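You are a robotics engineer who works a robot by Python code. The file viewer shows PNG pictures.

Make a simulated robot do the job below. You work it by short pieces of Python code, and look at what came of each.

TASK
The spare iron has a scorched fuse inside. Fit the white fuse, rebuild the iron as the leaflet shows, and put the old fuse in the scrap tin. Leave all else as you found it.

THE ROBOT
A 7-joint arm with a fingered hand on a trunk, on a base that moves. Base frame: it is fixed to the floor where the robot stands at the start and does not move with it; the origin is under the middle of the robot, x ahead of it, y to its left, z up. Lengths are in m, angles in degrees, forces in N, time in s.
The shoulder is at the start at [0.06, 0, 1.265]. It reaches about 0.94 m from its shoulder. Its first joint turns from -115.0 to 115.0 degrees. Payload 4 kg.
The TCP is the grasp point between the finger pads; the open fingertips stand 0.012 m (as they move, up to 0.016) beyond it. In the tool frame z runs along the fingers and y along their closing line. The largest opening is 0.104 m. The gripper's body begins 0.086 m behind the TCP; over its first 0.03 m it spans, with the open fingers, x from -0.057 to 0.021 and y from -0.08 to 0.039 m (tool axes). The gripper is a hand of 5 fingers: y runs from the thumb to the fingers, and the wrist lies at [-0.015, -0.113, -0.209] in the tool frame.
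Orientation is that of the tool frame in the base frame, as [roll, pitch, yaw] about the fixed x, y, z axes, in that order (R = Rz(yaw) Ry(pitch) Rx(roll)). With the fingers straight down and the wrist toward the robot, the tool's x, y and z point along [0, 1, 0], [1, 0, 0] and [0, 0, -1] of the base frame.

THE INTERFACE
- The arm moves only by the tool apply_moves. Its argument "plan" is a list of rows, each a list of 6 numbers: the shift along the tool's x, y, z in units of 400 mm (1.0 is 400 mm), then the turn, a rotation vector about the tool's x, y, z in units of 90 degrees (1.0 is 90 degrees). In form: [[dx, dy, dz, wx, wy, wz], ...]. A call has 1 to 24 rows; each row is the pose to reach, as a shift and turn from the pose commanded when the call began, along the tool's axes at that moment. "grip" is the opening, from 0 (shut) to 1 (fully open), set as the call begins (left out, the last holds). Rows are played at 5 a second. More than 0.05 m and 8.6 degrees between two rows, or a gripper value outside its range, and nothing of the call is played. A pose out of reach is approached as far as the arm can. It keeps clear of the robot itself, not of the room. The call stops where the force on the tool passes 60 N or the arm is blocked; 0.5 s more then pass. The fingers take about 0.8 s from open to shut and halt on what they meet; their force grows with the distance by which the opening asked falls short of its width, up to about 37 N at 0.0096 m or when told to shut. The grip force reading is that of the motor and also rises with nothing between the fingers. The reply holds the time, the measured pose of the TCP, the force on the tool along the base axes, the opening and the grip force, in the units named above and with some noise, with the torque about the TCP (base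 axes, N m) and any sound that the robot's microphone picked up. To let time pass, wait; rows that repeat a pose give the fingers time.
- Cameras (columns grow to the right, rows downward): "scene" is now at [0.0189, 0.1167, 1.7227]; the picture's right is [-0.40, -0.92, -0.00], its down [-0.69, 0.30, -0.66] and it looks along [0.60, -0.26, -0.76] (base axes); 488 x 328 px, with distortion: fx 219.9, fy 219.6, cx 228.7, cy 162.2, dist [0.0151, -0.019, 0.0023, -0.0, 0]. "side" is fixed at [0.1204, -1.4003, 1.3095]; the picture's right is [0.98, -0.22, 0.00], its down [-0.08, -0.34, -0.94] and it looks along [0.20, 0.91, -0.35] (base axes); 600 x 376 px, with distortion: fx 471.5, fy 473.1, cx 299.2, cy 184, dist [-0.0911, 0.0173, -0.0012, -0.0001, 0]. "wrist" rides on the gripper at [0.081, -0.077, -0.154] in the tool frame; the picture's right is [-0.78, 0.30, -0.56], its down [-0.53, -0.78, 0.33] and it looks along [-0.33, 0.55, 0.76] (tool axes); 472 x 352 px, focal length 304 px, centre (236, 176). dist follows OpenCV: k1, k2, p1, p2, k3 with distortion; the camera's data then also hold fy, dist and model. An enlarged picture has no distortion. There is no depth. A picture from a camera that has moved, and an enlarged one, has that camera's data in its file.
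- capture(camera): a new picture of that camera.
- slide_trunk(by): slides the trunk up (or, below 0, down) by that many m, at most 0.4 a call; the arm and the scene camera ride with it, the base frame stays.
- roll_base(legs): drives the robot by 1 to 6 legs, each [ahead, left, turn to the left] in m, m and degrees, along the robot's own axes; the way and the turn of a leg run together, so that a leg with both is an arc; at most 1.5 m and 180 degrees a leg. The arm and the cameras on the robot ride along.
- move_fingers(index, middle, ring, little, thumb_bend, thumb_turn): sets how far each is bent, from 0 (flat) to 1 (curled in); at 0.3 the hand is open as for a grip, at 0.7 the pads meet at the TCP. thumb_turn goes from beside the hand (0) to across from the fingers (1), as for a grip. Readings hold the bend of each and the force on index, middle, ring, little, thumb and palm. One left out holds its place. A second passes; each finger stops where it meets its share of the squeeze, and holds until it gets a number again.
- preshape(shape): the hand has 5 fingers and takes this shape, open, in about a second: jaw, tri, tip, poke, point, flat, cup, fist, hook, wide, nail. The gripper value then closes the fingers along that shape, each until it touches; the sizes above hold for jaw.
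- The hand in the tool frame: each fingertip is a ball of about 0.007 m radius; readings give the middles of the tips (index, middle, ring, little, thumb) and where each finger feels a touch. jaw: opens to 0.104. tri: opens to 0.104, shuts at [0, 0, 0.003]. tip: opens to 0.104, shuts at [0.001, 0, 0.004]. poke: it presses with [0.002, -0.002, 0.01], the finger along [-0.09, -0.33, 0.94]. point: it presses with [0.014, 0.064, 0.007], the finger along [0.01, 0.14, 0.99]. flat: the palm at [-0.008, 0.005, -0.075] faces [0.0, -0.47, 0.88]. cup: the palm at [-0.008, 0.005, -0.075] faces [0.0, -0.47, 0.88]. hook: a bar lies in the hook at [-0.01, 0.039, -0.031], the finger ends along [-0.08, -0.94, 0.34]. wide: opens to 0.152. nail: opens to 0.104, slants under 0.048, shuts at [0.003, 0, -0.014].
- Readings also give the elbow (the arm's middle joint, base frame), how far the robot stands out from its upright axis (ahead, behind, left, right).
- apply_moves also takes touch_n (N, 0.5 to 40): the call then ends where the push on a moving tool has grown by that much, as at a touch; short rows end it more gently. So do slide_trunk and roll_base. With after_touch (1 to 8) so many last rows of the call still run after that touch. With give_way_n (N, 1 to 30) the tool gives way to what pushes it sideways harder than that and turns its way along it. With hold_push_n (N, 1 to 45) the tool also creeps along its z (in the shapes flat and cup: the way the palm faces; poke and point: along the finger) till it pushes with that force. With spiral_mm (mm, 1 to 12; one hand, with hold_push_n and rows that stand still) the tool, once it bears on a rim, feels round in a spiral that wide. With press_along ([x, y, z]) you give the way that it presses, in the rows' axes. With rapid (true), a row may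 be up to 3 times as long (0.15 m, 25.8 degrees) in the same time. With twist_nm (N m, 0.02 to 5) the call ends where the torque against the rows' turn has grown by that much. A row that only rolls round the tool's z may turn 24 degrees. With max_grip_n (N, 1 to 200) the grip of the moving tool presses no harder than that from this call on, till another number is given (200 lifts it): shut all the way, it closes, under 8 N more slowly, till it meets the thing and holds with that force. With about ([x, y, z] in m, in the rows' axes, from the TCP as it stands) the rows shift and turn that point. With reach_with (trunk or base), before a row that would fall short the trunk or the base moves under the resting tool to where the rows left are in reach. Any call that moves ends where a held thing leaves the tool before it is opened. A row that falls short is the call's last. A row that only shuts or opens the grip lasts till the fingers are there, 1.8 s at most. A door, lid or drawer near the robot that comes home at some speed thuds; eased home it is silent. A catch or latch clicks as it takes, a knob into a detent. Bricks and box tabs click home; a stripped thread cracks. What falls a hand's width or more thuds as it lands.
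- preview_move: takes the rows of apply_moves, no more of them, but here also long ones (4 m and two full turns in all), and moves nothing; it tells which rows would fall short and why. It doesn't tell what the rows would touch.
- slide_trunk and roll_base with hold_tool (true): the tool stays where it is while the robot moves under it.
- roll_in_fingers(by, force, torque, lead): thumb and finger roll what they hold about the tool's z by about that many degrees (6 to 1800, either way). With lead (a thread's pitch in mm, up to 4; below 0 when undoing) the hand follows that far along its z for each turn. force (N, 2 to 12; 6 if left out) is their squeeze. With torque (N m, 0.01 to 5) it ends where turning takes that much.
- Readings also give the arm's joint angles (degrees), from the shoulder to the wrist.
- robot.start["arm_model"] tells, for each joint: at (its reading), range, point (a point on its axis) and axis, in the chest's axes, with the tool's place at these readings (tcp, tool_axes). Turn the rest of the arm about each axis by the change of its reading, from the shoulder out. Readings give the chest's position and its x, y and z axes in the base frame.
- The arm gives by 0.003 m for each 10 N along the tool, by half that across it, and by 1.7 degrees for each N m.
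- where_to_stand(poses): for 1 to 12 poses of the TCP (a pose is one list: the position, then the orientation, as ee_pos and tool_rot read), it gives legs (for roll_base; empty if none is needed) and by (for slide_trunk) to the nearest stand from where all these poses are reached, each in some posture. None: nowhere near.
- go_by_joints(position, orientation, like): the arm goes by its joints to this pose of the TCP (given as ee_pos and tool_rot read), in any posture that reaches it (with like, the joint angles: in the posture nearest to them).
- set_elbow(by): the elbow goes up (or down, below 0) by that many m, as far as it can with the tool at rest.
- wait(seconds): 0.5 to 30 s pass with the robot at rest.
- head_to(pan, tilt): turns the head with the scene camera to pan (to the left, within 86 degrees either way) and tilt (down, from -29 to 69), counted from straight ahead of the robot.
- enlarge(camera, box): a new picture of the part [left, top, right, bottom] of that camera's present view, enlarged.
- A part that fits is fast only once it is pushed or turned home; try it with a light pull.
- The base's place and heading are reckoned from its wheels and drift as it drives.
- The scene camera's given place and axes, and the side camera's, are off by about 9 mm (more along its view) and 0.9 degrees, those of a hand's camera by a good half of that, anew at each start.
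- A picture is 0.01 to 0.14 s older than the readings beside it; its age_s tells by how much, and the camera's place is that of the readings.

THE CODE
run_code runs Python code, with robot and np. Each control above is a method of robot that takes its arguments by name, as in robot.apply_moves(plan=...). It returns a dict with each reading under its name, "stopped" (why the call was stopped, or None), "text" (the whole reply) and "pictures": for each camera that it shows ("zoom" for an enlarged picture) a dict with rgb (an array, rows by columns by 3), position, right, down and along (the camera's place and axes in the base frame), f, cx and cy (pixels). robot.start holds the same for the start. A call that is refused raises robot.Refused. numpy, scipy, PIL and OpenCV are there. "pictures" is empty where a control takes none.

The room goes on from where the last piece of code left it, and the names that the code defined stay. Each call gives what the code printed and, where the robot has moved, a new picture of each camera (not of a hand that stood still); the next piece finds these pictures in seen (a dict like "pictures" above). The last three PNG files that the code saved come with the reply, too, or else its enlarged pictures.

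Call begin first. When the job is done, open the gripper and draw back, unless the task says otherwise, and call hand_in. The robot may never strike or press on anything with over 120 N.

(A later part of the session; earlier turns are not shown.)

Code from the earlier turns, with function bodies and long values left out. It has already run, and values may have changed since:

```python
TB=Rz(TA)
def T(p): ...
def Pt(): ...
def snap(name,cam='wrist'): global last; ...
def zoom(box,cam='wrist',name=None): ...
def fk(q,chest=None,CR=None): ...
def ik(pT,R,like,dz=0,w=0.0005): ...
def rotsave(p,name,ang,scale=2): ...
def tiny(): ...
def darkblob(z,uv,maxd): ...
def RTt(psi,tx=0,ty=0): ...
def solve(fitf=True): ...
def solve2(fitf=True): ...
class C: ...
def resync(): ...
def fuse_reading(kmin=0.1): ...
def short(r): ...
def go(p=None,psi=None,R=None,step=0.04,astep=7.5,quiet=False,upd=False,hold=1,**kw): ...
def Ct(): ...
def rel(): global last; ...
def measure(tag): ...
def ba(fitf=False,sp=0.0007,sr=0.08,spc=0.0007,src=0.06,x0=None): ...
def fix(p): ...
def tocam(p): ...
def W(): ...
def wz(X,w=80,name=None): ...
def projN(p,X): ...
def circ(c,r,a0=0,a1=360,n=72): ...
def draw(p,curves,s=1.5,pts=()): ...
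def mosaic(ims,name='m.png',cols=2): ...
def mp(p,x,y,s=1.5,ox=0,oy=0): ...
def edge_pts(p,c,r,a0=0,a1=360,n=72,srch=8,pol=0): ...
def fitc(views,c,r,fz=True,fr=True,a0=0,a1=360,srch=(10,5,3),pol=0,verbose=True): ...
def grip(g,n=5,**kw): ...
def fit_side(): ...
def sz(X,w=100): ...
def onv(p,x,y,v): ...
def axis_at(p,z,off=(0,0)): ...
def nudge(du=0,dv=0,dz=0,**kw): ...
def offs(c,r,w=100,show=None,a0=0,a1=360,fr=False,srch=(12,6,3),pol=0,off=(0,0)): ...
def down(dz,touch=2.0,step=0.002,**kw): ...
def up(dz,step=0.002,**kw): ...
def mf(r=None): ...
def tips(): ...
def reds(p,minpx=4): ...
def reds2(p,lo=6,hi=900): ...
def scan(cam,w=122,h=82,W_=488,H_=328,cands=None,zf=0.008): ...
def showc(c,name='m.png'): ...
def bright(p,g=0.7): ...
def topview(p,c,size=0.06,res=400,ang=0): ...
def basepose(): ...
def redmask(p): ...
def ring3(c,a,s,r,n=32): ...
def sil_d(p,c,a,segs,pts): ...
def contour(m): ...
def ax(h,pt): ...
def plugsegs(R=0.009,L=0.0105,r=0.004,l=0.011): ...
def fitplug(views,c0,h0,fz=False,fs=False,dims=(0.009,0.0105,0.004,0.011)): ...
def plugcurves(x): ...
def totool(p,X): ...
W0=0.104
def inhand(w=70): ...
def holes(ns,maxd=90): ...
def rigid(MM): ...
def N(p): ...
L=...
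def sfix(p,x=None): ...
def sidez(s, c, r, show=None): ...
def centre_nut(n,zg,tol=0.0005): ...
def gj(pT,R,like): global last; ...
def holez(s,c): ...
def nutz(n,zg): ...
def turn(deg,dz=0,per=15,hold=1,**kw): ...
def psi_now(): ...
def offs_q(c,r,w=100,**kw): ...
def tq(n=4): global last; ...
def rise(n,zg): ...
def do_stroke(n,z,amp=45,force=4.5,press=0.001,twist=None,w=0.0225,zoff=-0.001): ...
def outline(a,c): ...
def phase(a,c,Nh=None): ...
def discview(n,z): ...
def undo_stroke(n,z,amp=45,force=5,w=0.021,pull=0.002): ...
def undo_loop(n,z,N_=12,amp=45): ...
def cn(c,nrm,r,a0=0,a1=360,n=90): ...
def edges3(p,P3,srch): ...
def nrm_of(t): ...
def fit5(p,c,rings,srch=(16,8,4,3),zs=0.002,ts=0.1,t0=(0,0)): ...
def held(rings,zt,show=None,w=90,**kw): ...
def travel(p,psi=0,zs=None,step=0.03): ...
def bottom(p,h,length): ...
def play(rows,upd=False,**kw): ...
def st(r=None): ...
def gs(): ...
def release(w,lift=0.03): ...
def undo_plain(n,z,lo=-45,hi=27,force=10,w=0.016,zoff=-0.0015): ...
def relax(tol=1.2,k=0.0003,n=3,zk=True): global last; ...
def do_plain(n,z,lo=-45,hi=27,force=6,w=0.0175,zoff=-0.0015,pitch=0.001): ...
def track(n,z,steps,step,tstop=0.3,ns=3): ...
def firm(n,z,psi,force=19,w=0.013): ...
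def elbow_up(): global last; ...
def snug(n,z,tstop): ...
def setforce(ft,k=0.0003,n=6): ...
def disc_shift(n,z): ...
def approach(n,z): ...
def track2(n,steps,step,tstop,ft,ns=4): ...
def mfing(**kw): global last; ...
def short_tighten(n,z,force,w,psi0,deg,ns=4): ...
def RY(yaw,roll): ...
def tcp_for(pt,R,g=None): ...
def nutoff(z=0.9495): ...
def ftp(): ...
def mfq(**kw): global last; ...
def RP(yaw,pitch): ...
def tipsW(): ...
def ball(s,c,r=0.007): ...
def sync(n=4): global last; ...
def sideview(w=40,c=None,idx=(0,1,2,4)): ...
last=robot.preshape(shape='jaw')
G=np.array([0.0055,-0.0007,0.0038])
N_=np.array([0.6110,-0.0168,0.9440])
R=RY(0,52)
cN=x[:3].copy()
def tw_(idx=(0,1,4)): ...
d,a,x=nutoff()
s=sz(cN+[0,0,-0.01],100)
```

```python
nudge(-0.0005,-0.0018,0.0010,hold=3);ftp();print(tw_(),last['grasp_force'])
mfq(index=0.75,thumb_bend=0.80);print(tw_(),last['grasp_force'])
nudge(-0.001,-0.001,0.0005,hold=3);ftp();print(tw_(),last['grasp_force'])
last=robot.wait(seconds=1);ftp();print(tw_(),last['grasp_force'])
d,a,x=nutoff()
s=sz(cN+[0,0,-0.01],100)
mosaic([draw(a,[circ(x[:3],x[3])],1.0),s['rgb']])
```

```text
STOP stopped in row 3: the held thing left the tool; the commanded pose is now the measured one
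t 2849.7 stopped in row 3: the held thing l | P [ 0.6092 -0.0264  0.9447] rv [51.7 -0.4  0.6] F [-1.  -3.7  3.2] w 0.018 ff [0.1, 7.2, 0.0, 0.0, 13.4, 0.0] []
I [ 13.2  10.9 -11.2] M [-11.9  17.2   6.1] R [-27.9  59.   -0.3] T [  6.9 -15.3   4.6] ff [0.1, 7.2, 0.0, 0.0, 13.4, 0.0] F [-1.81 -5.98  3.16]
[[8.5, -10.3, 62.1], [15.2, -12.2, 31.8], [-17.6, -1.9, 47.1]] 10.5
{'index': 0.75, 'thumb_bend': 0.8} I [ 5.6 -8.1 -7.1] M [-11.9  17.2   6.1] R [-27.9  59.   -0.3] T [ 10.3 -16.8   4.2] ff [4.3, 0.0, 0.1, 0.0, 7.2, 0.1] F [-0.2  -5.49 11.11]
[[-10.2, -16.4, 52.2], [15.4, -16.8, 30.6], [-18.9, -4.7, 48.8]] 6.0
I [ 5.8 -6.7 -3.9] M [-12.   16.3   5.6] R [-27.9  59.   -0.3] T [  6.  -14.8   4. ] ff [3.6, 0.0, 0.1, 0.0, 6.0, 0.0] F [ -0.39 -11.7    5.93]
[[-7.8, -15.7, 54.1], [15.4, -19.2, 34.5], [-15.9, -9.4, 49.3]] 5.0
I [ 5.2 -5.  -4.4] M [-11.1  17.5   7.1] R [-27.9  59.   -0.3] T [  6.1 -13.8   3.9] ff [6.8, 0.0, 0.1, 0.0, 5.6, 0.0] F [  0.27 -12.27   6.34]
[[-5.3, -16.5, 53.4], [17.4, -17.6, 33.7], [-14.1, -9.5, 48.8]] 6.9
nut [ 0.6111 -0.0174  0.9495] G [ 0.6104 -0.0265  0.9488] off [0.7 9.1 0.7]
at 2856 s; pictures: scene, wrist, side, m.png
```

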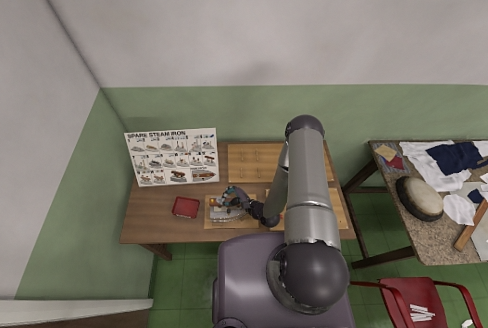

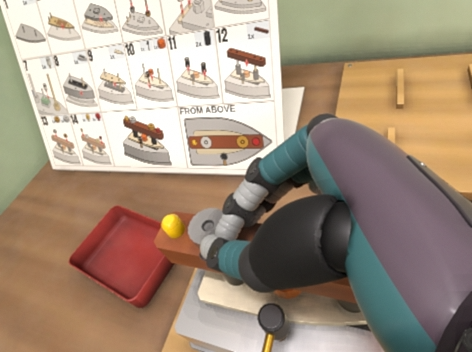

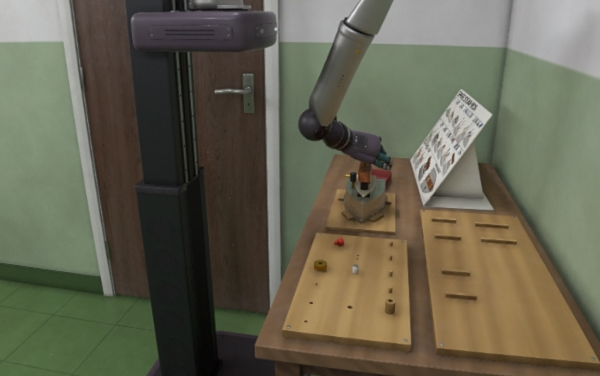

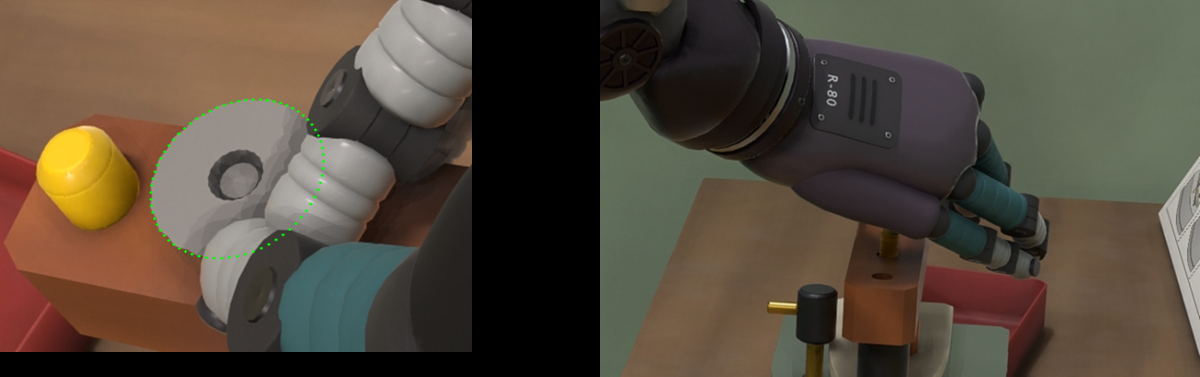

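```python
nudge(0,-0.002,0.006,hold=2)
mfq(index=0.70,middle=0.55,thumb_bend=0.55)
nudge(0,0,0.012,hold=2)
mfq(index=0.5,middle=0.48,thumb_bend=0.5)
up(0.04,step=0.005);sync()
go((0.61,-0.017,1.02),0,astep=5,upd=True)
last=robot.preshape(shape='tri');grip(0.036/W0,n=5,max_grip_n=20)
elbow_up()
print(rise('steel',0.9495))
v_,r_=disc_shift('steel',0.9495)
mosaic([r_,v_])
```

```text
{'index': 0.7, 'middle': 0.55, 'thumb_bend': 0.55} I [6.2 7.7 3.7] M [-10.5  25.6   4.4] R [-27.9  59.   -0.3] T [  6.4 -28.9   2.4] ff [10.4, 0.0, 0.1, 0.0, 0.0, 0.1] F [-1.99 -3.08  8.58]
{'index': 0.5, 'middle': 0.48, 'thumb_bend': 0.5} I [ 6.4 33.1  3.6] M [-11.   34.9   3.6] R [-27.9  59.   -0.3] T [  5.4 -35.3   2.5] ff [0.0, 0.0, 0.0, 0.1, 0.0, 0.0] F [ 0.19 -0.08 -0.15]
t 2872.2  | P [ 0.6107 -0.0154  1.0184] rv [-0.2 -0.1 -0.1] F [-0.2 -0.2  0.7] w 0.0526 ff [0.1, 0.0, 0.0, 0.0, 0.0, 0.0] []
elbow [-31.2, 62.6, 8.1, 124.4, 37.5, -46.9, -3.0] [ 0.55 -0.04  1.57] 
(np.float64(0.9495979072689645), np.float64(0.05), np.float64(0.87))
disc shift px -2 -4 0.76
at 2878 s; pictures: scene, wrist, side, m.png
```

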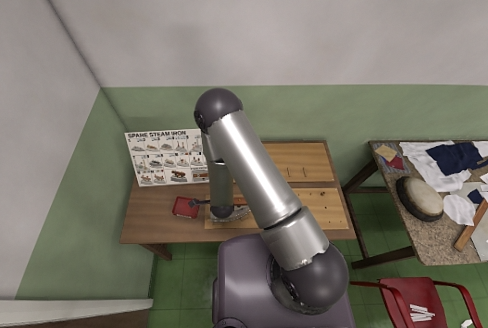

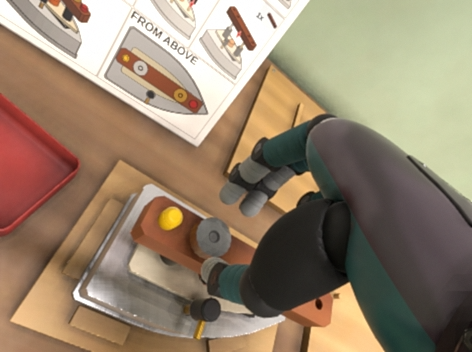

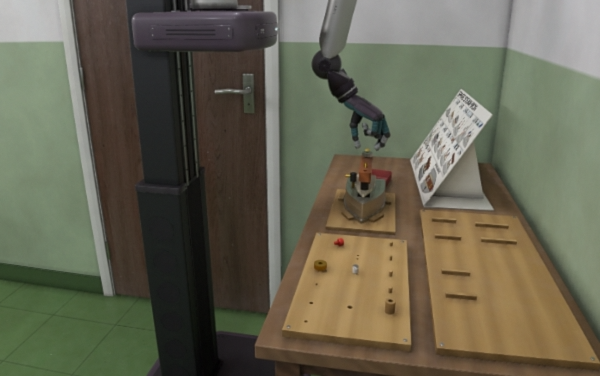

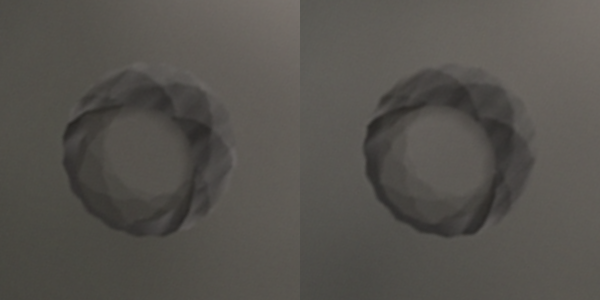

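```python
up(0.04,step=0.01);sync()
last=robot.preshape(shape='jaw');play([[0]*6],max_grip_n=200)
mfq(index=0.54,middle=0.54,ring=0.3,little=0.3,thumb_bend=0.54,thumb_turn=1.0)
mfq(index=0.545,middle=0.545,thumb_bend=0.545)
G=np.array([-0.0025,-0.0005,0.004])
R=RP(-12,-23.5);M_=np.array([0.6110-0.0012,-0.0168,0.937])
go(tcp_for(M_+[0,0,0.055],R),R=R,astep=4,upd=True,quiet=True)
go(tcp_for(M_+[0,0,0.028],R),R=R,step=0.008,upd=True);print(last['joint angles'])
d,a,x=nutoff();nudge(d[0]-0.0012,d[1],0)
down(0.014,touch=3)
d,a,x=nutoff();cN=x[:3].copy();nudge((d[0]-0.0012)*0.7,d[1]*0.7,0)
down((Ct()[2]+Pt()[2])/2+(TB.T@C.R@G)[2]-0.937,touch=3)
bf,bt=0.585,0.585
mfq(index=bf,middle=bf,thumb_bend=bt);print(tw_(),T(last['wrist_torque']).round(2))
i1=sideview(32,idx=(0,1,4))
for k in range(3):
    f=mf();bf+=0.02-np.clip(f[0]*0.004,-0.012,0.012);bt+=0.02+np.clip(f[0]*0.004,-0.012,0.012)
    mfq(index=round(bf,3),middle=round(bf,3),thumb_bend=round(bt,3));print(tw_(),T(last['wrist_torque']).round(2),last['grasp_force'])
    f=mf()
    if f[2]>3: nudge(0,0,(f[2]-2)*0.00025,hold=2)
i2=sideview(32,idx=(0,1,4))
mosaic([i1,i2])
```

```text
{'index': 0.54, 'middle': 0.54, 'ring': 0.3, 'little': 0.3, 'thumb_bend': 0.54, 'thumb_turn': 1.0} I [ 6.5 30.1  5.7] M [-11.3  28.2   4.4] R [-28.   60.1  -0.1] T [  0.2 -29.2   2.6] ff [0.0, 0.1, 0.1, 0.0, 0.1, 0.0] F [ 0.07  0.17 -0.1 ]
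{'index': 0.545, 'middle': 0.545, 'thumb_bend': 0.545} I [ 6.  28.   3.9] M [-11.3  28.2   4.4] R [-28.   60.1  -0.1] T [  0.2 -29.2   2.6] ff [0.0, 0.1, 0.0, 0.1, 0.1, 0.0] F [-0.   -0.33  0.23]
t 2887.6  | P [ 0.6105 -0.0147  0.9697] rv [ -2.5 -23.1 -11.7] F [-0.2  0.4  0.8] w 0.0418 ff [0.0, 0.0, 0.0, 0.1, 0.1, 0.0] []
[-44.4, 84.3, 10.1, 112.9, 55.3, -78.0, 9.2]
nut [ 0.6117 -0.0171  0.9495] G [ 0.6115 -0.0174  0.9663] off [  0.2   0.3 -16.8]
t 2890.1  | P [ 0.6084 -0.0128  0.9554] rv [ -2.5 -23.  -11.6] F [-0.3 -0.7 -0.2] w 0.0418 ff [0.1, 0.1, 0.0, 0.0, 0.1, 0.0] []
nut [ 0.6114 -0.0163  0.9495] G [ 0.61   -0.0156  0.9517] off [ 1.4 -0.7 -2.2]
t 2892.7  | P [ 0.61   -0.0138  0.9407] rv [ -2.4 -23.1 -11.6] F [-0.5  0.1  0. ] w 0.0418 ff [0.0, 0.0, 0.1, 0.0, 0.1, 0.0] []
{'index': 0.585, 'middle': 0.585, 'thumb_bend': 0.585} I [ 6.2 22.6  3.9] M [-11.2  23.4   4.5] R [-28.   60.1  -0.1] T [ -0.3 -24.    2.8] ff [0.1, 0.1, 0.0, 0.1, 0.0, 0.0] F [-0.32 -0.05  0.52]
[[20.9, 3.5, 45.8], [18.3, -13.7, 45.5], [-22.8, 6.0, 28.5]] [0.01 0.04 0.04]
tips [[0.0209, 0.0035, 0.9458], [0.0183, -0.0137, 0.9455], [-0.0228, 0.006, 0.9285]]
{'index': np.float64(0.606), 'middle': np.float64(0.606), 'thumb_bend': np.float64(0.604)} I [ 5.9 20.   4.2] M [-9.6 20.   3.5] R [-28.   60.1  -0.1] T [ -0.8 -22.6   2. ] ff [1.1, 0.5, 0.1, 0.1, 0.1, 0.0] F [-1.8   0.56  2.7 ]
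[[17.7, 3.6, 45.3], [14.3, -11.5, 45.9], [-22.9, 5.2, 30.6]] [0.06 0.17 0.  ] 1.0
{'index': np.float64(0.633), 'middle': np.float64(0.633), 'thumb_bend': np.float64(0.617)} I [ 6.5 18.3  4. ] M [-11.6  17.9   2.5] R [-28.   60.1  -0.1] T [  0.4 -23.5   2.7] ff [1.1, 3.8, 0.0, 0.1, 0.0, 0.1] F [-1.24  0.42  5.45]
[[17.7, 4.2, 46.0], [13.1, -13.3, 47.2], [-21.5, 6.2, 30.4]] [0.06 0.33 0.03] 2.9
{'index': np.float64(0.659), 'middle': np.float64(0.659), 'thumb_bend': np.float64(0.631)} I [ 8.3 19.3  4.9] M [-9.3 15.9  3.4] R [-28.   60.1  -0.1] T [ -0.6 -18.3   2.8] ff [7.2, 10.3, 0.1, 0.0, 0.0, 0.0] F [-1.14 -2.56  6.67]
[[17.8, 1.9, 46.9], [10.5, -14.5, 47.0], [-18.7, 0.6, 34.2]] [ 0.21  0.57 -0.01] 9.2
tips [[0.0157, 0.0037, 0.9483], [0.0126, -0.0122, 0.9496], [-0.0215, 0.0031, 0.9332]]
at 2902 s; pictures: scene, wrist, side, m.png
```

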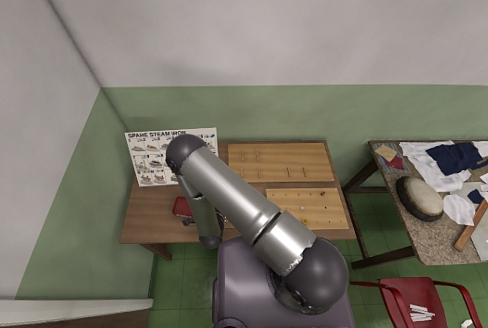

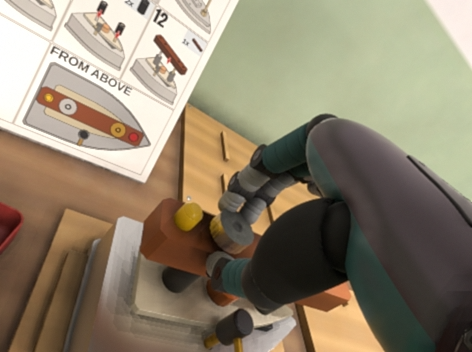

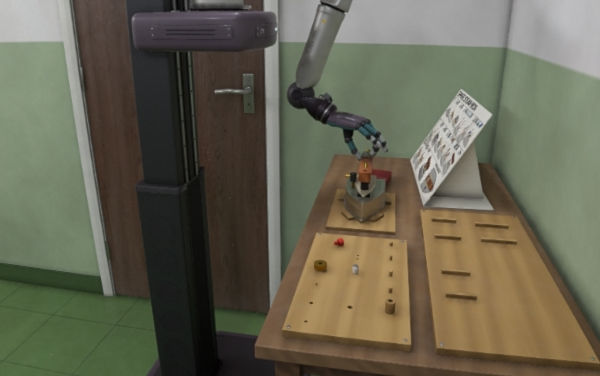

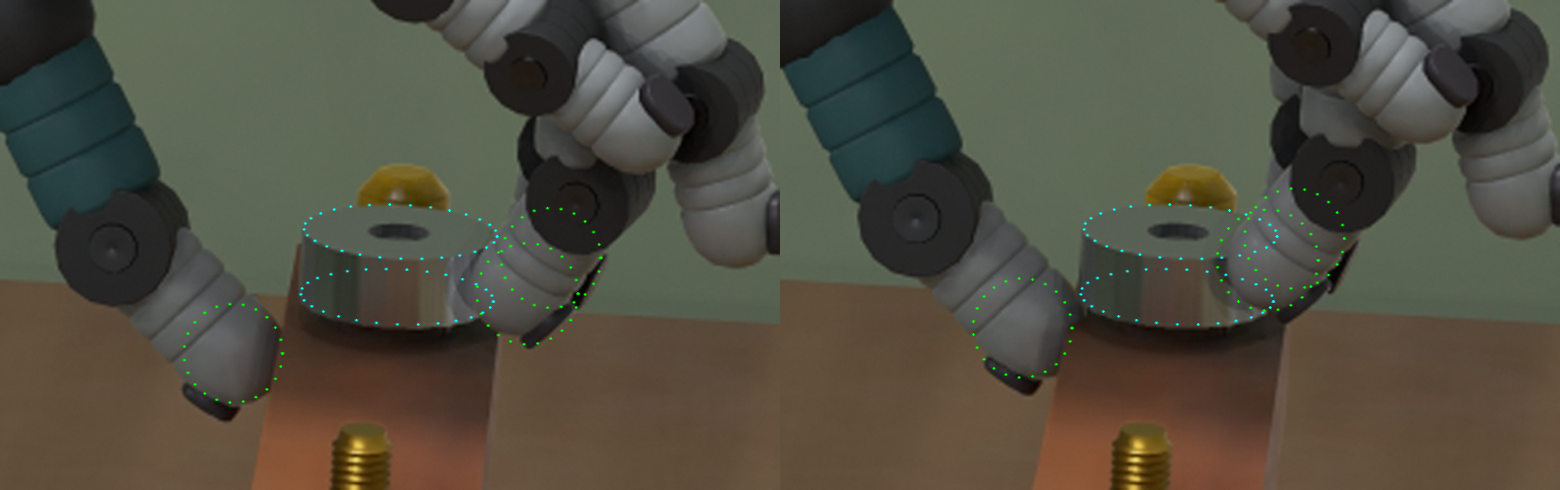

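```python
def avg_tips(n=3,idx=(0,1,4)):
    global last
    o=[];F_=[];Tq=[]
    for k in range(n):
        last=robot.wait(seconds=0.5);tw=tipsW();o.append([(tw[i]-np.r_[cN[:2],0.9])*1000 for i in idx]);F_.append(mf());Tq.append(T(last['wrist_torque']))
    o=np.mean(o,0);print('tips',o.round(1).tolist(),'ff',last['finger forces'][:2],last['finger forces'][4],'F',np.mean(F_,0).round(1),'T',np.mean(Tq,0).round(2),'gf',last['grasp_force'])
    return o
avg_tips(2)
nudge(0,0,-0.002,hold=2);avg_tips(2)
nudge(0,0,-0.002,hold=2);o=avg_tips(2)
i1=sideview(32,idx=(0,1,4))
mosaic([i1,wz(cN,110)['rgb']])
```

```text
tips [[16.3, 4.3, 48.3], [13.3, -12.7, 48.8], [-21.7, 3.5, 33.6]] ff [2.0, 3.7] 0.3 F [-0.6  0.3  5.5] T [0.04 0.2  0.04] gf 2.8
tips [[14.8, 8.4, 48.5], [13.6, -11.4, 47.6], [-21.6, 3.8, 32.1]] ff [1.3, 4.4] 0.3 F [-1.5 -1.1  6.2] T [0.06 0.29 0.04] gf 2.5
tips [[14.7, 9.8, 47.7], [13.7, -9.4, 46.9], [-21.4, 4.5, 30.7]] ff [2.6, 5.0] 0.0 F [-0.2 -0.2  7. ] T [0.06 0.32 0.02] gf 3.5
tips [[0.0148, 0.0098, 0.9476], [0.0137, -0.0094, 0.9469], [-0.0214, 0.0045, 0.9307]]
at 2915 s; pictures: scene, wrist, side, m.png
```

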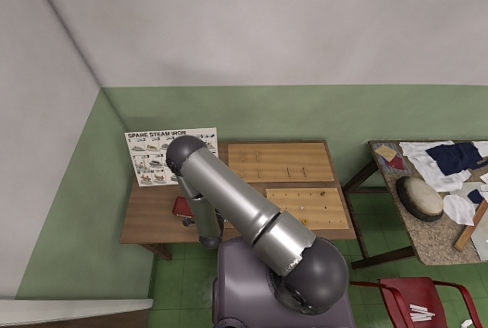

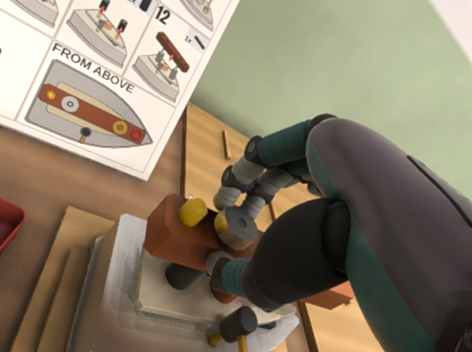

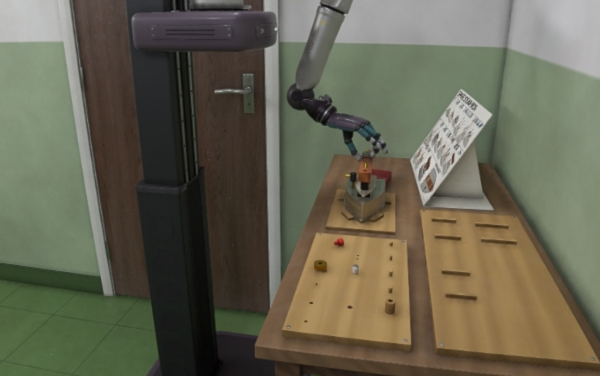

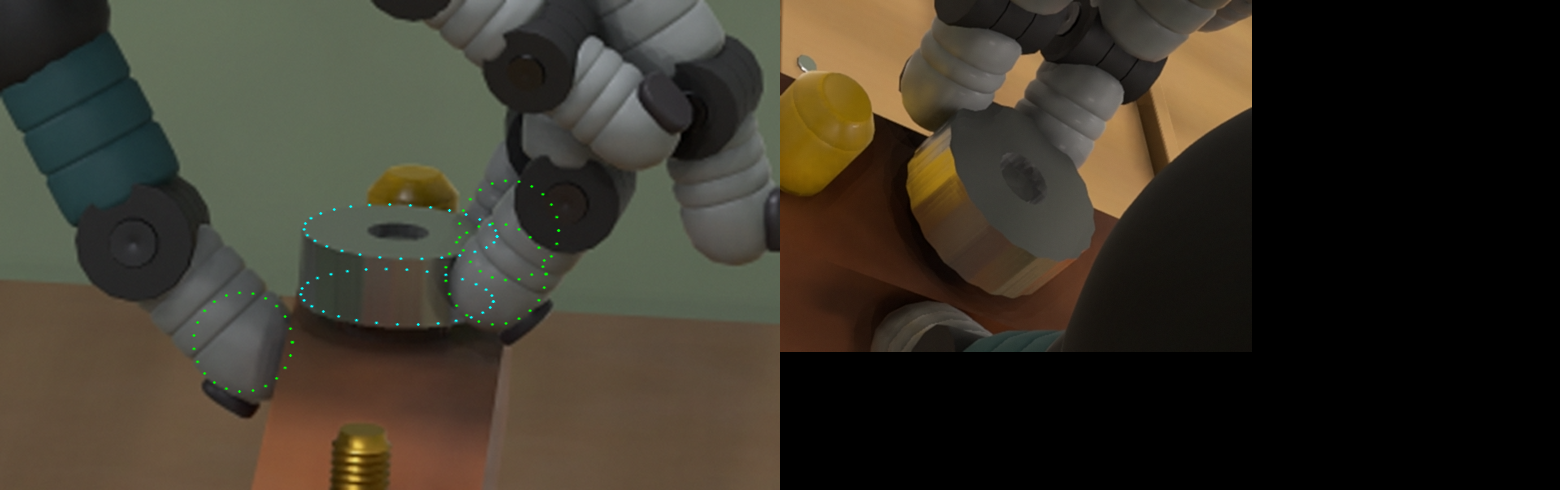

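```python
mfq(index=0.52,middle=0.52,thumb_bend=0.52)
up(0.05,step=0.005);sync()
go((0.61,-0.017,1.02),0,astep=5,upd=True)
import linecache
ks=[k for k in linecache.cache if not k.startswith('/')]
print(len(ks),ks[:5],ks[-3:])
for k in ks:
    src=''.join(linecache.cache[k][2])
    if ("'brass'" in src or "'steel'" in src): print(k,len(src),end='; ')
```

```text
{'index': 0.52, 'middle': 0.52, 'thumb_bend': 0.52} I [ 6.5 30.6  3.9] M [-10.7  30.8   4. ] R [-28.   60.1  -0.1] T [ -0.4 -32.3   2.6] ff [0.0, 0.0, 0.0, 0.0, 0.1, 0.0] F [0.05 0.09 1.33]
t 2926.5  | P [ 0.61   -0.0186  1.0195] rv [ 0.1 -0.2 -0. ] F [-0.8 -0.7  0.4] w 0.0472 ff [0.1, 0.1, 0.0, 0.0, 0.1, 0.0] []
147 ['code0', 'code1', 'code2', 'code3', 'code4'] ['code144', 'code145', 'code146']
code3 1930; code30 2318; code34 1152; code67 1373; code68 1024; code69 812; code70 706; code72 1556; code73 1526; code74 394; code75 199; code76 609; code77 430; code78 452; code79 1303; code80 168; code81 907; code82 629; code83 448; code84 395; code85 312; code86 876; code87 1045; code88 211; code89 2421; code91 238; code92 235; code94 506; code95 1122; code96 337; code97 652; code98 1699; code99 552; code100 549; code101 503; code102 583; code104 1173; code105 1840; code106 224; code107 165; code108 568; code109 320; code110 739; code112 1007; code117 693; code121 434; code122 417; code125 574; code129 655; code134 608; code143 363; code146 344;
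at 2927 s; pictures: scene, wrist, side
```

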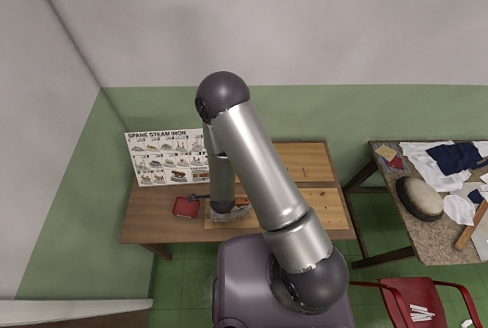

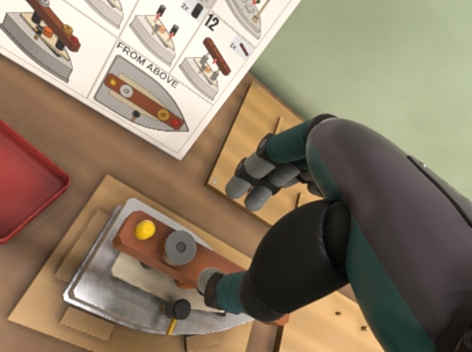

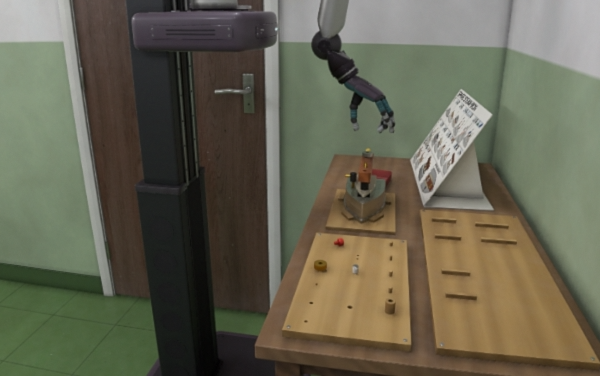

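```python
def showcode(a,b):
    for i in range(a,b):
        k='code%d'%i
        if k in linecache.cache:
            src=''.join(linecache.cache[k][2]);out=[];skip=False
            for ln in src.split('\n'):
                if ln.startswith('def '): skip=True;out.append(ln[:60]);continue
                if skip and ln.startswith(' '): continue
                skip=False
                if ln.strip() and not ln.startswith('mosaic') and not ln.startswith('tiny'): out.append(ln[:210])
            print('#',k);print('\n'.join(out))
showcode(68,113)
```

```text
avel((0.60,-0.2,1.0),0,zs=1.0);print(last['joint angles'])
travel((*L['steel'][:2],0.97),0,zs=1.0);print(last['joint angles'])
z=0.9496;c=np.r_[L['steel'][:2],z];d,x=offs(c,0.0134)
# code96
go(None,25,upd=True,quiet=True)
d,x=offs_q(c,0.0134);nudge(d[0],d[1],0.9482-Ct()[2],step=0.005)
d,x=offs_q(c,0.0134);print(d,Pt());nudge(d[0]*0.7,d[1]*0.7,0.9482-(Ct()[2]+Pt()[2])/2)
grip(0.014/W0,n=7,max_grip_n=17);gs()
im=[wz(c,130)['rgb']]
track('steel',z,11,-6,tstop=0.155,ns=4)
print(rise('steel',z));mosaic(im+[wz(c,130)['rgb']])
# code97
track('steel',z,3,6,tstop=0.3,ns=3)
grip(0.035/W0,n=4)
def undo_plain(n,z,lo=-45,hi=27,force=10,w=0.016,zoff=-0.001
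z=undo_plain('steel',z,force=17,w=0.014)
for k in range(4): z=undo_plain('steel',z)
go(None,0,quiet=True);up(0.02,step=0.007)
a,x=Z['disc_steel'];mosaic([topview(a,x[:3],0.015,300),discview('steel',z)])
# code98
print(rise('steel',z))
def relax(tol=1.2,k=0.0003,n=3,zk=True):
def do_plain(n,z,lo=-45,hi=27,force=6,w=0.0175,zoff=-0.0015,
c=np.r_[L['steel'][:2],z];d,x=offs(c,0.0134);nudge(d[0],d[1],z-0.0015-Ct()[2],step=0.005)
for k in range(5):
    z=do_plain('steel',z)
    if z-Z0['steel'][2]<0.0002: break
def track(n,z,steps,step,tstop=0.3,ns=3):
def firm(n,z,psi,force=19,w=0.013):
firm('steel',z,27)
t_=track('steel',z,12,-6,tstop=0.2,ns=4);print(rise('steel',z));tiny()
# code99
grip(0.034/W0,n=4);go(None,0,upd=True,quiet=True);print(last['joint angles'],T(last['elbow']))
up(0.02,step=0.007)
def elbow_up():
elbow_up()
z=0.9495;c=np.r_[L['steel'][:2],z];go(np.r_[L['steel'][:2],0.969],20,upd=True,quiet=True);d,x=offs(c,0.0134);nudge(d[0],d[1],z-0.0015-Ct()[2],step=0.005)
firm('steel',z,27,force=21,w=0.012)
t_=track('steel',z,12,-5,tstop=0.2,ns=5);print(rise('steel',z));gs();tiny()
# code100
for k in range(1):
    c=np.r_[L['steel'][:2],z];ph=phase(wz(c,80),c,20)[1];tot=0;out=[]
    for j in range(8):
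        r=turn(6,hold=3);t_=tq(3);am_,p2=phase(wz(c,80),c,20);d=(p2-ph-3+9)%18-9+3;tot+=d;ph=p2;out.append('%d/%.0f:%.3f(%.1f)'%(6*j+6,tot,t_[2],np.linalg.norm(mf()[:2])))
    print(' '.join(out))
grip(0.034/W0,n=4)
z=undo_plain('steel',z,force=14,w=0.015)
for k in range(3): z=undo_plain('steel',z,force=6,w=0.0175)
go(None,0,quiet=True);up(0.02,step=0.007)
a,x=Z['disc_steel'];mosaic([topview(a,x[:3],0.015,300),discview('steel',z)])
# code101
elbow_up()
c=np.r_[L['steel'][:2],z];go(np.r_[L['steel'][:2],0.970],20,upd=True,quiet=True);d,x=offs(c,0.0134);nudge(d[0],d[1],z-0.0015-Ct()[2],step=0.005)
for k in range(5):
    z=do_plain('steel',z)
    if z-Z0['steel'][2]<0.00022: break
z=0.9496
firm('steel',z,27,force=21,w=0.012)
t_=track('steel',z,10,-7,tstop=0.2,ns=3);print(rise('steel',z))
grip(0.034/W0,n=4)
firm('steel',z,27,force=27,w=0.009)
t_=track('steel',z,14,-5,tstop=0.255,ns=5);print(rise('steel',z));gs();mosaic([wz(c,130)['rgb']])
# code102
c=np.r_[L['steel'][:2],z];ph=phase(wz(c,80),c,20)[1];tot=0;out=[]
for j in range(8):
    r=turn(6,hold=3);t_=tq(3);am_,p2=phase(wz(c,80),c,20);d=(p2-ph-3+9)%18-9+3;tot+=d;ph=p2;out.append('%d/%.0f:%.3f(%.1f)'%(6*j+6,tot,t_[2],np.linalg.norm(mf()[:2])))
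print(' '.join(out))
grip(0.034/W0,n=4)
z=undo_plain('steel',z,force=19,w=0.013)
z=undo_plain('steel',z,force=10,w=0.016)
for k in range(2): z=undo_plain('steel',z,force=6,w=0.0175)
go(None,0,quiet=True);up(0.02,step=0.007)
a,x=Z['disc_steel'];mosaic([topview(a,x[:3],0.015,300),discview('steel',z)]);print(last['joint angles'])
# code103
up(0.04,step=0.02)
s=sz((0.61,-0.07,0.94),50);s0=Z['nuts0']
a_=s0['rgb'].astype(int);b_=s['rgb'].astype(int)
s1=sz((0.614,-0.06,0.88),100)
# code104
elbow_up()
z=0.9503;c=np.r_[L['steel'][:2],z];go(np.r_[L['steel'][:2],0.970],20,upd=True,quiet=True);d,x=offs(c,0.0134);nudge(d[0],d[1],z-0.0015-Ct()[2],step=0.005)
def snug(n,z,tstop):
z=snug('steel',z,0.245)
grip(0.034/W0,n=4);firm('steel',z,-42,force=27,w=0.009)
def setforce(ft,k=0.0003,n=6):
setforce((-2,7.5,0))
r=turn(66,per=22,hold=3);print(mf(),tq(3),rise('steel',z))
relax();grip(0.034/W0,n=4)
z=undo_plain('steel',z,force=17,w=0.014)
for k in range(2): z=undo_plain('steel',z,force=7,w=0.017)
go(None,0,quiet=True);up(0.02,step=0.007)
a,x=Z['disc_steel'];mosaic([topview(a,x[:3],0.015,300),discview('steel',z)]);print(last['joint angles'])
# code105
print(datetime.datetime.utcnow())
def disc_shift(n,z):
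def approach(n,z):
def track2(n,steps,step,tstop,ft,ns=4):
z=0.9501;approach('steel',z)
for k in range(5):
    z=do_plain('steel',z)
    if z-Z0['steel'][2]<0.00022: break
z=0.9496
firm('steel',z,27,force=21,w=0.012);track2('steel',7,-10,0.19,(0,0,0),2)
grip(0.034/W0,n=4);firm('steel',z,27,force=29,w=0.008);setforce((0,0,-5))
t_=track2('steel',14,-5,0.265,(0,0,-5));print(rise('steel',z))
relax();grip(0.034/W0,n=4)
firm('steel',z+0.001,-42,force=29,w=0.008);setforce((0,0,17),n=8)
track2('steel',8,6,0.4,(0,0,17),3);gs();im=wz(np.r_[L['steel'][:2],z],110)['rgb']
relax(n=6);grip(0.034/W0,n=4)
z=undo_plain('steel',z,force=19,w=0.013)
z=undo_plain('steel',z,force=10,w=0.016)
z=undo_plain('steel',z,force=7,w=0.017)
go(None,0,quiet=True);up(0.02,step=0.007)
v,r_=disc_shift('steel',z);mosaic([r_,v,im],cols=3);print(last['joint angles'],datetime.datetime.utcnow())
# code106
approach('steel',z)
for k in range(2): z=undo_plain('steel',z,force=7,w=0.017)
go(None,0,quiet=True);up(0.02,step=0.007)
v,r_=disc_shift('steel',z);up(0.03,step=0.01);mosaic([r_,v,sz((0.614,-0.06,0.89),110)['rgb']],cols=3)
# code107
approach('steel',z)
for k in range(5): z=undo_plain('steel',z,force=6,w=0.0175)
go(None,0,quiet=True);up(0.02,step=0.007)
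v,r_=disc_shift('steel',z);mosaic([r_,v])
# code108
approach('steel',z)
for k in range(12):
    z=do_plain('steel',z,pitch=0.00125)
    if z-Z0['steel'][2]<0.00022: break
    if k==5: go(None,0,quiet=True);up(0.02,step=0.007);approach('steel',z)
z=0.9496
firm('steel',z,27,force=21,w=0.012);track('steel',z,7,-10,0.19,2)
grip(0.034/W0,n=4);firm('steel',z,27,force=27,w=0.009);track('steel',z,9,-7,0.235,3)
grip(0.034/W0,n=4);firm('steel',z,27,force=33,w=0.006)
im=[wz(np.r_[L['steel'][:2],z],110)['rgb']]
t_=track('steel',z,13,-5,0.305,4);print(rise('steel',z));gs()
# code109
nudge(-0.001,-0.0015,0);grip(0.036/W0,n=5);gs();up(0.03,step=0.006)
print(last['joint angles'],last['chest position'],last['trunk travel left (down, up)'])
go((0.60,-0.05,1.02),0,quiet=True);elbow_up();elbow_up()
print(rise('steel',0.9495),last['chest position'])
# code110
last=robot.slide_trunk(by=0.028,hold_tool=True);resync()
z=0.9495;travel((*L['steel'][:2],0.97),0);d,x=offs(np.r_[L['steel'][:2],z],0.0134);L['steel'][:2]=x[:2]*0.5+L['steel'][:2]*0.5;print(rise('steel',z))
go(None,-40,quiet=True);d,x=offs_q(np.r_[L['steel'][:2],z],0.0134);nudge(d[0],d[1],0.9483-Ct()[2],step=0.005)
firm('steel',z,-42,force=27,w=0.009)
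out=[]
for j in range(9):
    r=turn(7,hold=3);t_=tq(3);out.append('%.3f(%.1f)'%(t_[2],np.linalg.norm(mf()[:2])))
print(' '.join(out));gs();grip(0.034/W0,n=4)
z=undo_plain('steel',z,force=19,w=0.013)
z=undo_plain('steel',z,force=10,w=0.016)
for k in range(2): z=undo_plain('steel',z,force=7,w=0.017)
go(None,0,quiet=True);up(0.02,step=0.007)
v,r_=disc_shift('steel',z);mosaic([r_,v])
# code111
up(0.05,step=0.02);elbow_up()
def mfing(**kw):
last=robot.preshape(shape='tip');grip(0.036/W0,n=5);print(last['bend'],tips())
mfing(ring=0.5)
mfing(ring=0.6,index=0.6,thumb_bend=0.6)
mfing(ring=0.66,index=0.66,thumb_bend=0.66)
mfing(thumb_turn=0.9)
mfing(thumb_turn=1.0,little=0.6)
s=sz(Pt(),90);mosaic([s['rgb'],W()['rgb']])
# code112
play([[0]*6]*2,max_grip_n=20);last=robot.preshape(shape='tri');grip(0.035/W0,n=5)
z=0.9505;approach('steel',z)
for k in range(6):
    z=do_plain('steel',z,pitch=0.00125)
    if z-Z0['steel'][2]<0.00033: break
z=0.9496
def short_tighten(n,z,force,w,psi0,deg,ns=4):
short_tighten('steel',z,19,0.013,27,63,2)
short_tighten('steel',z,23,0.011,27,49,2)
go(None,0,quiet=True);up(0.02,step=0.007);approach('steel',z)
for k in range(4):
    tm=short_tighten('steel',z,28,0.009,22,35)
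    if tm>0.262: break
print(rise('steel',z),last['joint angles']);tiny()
at 2927 s; pictures: none, as the robot has not moved
```

```python
showcode(68,96)
```

```text
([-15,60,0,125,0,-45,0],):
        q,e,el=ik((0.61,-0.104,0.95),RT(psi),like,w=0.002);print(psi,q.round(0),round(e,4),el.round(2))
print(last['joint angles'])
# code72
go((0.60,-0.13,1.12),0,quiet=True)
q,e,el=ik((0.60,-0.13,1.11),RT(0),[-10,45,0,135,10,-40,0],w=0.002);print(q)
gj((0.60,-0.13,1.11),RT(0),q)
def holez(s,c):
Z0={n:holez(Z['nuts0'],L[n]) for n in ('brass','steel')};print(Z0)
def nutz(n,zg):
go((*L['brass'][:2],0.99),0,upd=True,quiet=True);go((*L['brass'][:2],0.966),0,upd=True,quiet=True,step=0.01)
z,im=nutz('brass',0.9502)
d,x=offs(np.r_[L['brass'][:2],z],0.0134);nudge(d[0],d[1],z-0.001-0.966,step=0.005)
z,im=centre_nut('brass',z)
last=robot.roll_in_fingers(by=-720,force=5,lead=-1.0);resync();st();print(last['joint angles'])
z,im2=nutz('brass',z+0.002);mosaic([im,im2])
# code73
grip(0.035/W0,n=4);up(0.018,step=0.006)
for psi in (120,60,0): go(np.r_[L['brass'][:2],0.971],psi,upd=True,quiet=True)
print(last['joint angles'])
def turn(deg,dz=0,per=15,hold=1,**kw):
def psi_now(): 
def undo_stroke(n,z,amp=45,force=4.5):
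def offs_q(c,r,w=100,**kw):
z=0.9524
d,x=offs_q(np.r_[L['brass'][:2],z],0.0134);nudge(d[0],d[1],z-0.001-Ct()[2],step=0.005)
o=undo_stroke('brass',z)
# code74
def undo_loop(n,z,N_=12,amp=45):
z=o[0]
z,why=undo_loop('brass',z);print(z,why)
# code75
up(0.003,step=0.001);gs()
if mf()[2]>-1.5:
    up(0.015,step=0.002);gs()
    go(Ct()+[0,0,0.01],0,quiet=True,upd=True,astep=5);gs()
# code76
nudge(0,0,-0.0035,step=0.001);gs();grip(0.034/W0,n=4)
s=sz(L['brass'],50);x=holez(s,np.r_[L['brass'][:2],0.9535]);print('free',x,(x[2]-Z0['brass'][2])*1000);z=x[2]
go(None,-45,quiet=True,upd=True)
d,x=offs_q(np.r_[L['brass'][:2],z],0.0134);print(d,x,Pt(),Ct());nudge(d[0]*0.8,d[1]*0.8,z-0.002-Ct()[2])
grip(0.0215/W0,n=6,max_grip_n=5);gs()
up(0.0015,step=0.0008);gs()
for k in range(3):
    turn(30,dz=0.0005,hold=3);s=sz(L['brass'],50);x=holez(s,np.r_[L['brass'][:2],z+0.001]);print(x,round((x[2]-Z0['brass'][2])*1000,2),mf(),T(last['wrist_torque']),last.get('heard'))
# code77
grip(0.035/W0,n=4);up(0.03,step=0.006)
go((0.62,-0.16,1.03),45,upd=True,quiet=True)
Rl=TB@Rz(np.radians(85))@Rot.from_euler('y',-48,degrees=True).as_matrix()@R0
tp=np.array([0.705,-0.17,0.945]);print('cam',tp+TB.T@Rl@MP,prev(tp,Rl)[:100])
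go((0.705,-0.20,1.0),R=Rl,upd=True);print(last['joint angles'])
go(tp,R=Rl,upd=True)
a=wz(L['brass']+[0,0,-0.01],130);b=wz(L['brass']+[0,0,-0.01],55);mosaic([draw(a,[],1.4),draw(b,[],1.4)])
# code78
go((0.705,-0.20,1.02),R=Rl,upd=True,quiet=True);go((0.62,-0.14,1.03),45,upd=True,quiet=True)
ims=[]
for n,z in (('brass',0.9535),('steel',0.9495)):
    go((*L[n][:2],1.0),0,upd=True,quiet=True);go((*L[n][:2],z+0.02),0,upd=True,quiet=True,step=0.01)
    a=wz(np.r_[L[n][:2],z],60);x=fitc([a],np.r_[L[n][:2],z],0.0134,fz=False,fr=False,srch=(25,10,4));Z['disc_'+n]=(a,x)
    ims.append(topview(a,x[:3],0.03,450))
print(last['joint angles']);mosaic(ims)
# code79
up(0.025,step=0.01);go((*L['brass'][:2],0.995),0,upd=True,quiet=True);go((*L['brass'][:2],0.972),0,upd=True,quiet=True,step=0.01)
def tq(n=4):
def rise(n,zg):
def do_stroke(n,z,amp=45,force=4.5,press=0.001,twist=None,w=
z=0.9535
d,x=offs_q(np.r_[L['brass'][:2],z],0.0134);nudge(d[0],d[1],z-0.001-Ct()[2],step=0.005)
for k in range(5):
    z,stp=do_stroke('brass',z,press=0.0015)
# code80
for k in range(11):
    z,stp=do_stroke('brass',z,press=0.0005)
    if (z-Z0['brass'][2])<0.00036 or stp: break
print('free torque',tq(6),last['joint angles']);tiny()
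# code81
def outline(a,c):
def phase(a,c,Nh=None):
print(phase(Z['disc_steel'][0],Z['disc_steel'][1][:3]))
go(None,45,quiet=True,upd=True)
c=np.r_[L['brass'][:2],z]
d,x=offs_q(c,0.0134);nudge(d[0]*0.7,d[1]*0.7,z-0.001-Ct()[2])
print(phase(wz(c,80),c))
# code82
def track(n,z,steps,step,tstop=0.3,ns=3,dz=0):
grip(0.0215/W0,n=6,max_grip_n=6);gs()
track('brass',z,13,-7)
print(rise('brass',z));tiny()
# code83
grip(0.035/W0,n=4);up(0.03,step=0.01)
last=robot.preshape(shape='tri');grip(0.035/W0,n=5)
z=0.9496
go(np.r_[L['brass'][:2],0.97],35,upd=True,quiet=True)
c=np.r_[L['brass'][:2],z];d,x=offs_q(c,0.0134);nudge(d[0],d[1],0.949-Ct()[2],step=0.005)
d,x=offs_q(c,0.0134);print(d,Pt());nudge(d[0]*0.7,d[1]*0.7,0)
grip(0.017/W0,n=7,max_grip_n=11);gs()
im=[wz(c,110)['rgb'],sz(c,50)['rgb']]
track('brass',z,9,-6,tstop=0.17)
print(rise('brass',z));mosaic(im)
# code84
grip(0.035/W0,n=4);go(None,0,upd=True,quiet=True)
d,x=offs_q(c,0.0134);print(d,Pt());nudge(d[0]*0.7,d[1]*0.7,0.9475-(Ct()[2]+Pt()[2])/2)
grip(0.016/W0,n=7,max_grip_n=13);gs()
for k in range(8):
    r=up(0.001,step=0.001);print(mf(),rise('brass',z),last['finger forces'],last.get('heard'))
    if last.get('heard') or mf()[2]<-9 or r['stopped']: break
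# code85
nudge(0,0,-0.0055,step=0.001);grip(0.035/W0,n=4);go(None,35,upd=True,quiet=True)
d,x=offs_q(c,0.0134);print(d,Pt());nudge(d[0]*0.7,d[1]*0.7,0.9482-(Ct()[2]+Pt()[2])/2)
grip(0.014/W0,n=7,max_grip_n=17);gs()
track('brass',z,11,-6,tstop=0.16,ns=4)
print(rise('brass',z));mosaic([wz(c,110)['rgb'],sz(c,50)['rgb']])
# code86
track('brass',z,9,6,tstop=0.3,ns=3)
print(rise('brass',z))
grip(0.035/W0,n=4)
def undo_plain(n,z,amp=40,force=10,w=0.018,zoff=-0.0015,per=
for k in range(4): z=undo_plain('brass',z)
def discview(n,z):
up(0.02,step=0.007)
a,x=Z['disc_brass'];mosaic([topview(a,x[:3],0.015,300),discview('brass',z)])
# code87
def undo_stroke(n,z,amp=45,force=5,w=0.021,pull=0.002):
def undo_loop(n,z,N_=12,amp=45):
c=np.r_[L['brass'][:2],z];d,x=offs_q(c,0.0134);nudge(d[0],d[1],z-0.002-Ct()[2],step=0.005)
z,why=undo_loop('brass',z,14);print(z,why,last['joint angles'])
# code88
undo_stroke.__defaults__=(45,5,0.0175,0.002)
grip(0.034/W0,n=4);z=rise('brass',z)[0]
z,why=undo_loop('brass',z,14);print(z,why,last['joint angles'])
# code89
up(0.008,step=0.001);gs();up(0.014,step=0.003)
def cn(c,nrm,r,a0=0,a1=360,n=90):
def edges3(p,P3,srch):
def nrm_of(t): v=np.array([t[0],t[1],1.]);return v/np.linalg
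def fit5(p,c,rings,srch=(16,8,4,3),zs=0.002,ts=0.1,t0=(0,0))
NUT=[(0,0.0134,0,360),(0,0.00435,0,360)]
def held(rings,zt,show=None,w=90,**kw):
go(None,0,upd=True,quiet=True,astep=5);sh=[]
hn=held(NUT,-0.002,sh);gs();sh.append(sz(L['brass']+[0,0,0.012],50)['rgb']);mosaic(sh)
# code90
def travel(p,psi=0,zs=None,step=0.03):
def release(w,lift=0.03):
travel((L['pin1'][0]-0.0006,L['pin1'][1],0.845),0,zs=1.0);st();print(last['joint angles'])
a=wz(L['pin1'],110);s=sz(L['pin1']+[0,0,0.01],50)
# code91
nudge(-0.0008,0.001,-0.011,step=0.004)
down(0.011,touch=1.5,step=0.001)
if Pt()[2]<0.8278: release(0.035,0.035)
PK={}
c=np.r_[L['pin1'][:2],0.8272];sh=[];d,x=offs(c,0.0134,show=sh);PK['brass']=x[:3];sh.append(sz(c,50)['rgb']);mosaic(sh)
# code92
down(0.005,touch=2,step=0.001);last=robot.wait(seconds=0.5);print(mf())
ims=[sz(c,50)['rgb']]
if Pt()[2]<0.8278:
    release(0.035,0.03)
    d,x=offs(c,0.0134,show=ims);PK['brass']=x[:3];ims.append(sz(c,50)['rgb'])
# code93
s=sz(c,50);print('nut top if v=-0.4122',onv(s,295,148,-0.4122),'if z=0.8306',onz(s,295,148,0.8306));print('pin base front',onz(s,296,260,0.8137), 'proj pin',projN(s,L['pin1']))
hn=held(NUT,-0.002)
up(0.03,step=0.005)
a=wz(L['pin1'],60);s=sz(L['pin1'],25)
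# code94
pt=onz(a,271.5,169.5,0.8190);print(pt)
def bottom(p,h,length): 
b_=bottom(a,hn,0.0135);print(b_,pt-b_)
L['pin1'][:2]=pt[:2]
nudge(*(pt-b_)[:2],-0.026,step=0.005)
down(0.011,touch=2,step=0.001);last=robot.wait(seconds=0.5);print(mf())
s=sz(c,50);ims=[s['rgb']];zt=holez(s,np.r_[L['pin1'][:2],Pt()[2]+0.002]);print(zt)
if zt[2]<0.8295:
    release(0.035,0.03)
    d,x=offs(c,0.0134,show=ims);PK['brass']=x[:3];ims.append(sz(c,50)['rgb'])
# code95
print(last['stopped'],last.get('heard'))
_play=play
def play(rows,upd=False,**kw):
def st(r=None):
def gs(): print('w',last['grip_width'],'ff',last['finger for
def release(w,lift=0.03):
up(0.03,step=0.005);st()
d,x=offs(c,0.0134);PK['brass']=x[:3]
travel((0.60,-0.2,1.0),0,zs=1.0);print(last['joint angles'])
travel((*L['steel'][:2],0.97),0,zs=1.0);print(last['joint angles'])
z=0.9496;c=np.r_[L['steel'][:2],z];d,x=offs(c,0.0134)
at 2927 s; pictures: none, as the robot has not moved
```

```python
mfq(index=0.53,middle=0.5,ring=0.3,little=0.3,thumb_bend=0.53,thumb_turn=0.96)
G=np.array([0.0055,-0.0007,0.0038])
def rolled_place(yaw=0,roll=52,dv=0.001,z=0.9438):
    global cN,d,a,x
    R=RY(yaw,roll);N_=np.array([0.6110,-0.0168,0.9440])
    go(tcp_for(N_+[0,0,0.06],R),R=R,astep=5,upd=True,quiet=True)
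    go(tcp_for(N_+[0,0,0.02],R),R=R,step=0.008,upd=True,quiet=True)
    d,a,x=nutoff();nudge(d[0],d[1]+dv,0)
    down(0.011,touch=3)
    d,a,x=nutoff();nudge(d[0]*0.8,(d[1]+dv)*0.8,0)
    down((Ct()[2]+Pt()[2])/2+(TB.T@C.R@G)[2]-z,touch=3)
    d,a,x=nutoff();cN=x[:3].copy()
rolled_place()
print(last['joint angles'])
if not last['stopped']:
    mfq(index=0.585,middle=0.56,thumb_bend=0.6)
    for bi,bt in ((0.64,0.65),(0.67,0.68),(0.70,0.71)):
        last=robot.move_fingers(index=bi,thumb_bend=bt);print(bi,bt,last['finger forces'],end=' ');o=avg_tips(3)
        if max(o[0][2],o[2][2])>47 or abs(o[0][1])>4: break
a=wz(cN,110)
mosaic([a['rgb'],sz(cN+[0,0,-0.01],100)['rgb']])
```

```text
{'index': 0.53, 'middle': 0.5, 'ring': 0.3, 'little': 0.3, 'thumb_bend': 0.53, 'thumb_turn': 0.96} I [ 6.  29.1  4.4] M [-10.8  33.1   3.5] R [-28.   60.1  -0.1] T [  5.6 -30.8   3.2] ff [0.1, 0.0, 0.0, 0.0, 0.0, 0.0] F [-0.    0.09  0.32]
nut [ 0.6114 -0.0163  0.9495] G [ 0.6117 -0.0175  0.9641] off [ -0.2   1.2 -14.6]
t 2934.1  | P [ 0.6113 -0.0228  0.9512] rv [52.  0. -0.] F [-0.2  0.7 -0.5] w 0.0454 ff [0.0, 0.1, 0.0, 0.0, 0.0, 0.0] []
nut [ 0.6105 -0.0171  0.9495] G [ 0.6108 -0.016   0.9528] off [-0.4 -1.2 -3.3]
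t 2936.9  | P [ 0.6103 -0.0201  0.9413] rv [52.1  0.  -0. ] F [ 0.5  0.8 -0.5] w 0.0454 ff [0.0, 0.0, 0.0, 0.0, 0.0, 0.0] []
nut [ 0.6107 -0.0159  0.9495] G [ 0.6099 -0.0146  0.9428] off [ 0.8 -1.3  6.7]
[10.1, 95.4, 7.6, 109.2, -44.6, -70.5, 38.7]
{'index': 0.585, 'middle': 0.56, 'thumb_bend': 0.6} I [ 6.1 22.6  3.9] M [-10.1  25.    3.8] R [-28.   60.1  -0.1] T [  6.1 -22.    2.4] ff [0.1, 0.1, 0.1, 0.0, 0.0, 0.0] F [ 0.02 -0.18  0.  ]
0.64 0.65 [11.3, 0.0, 0.1, 0.0, 12.4, 0.0] tips [[16.3, 2.5, 43.0], [24.0, -8.0, 31.0], [-19.3, 1.7, 42.6]] ff [12.5, 0.0] 13.2 F [-0.5  2.7  1.9] T [ 0.01 -0.   -0.03] gf 13.1
0.67 0.68 [6.8, 0.0, 0.0, 0.0, 15.1, 0.0] tips [[15.0, 4.6, 40.9], [21.8, -8.5, 28.3], [-18.1, 1.7, 41.4]] ff [6.9, 0.1] 15.4 F [-7.2  0.8  3.9] T [ 0.01 -0.01 -0.02] gf 11.3
at 2943 s; pictures: scene, wrist, side, m.png
```

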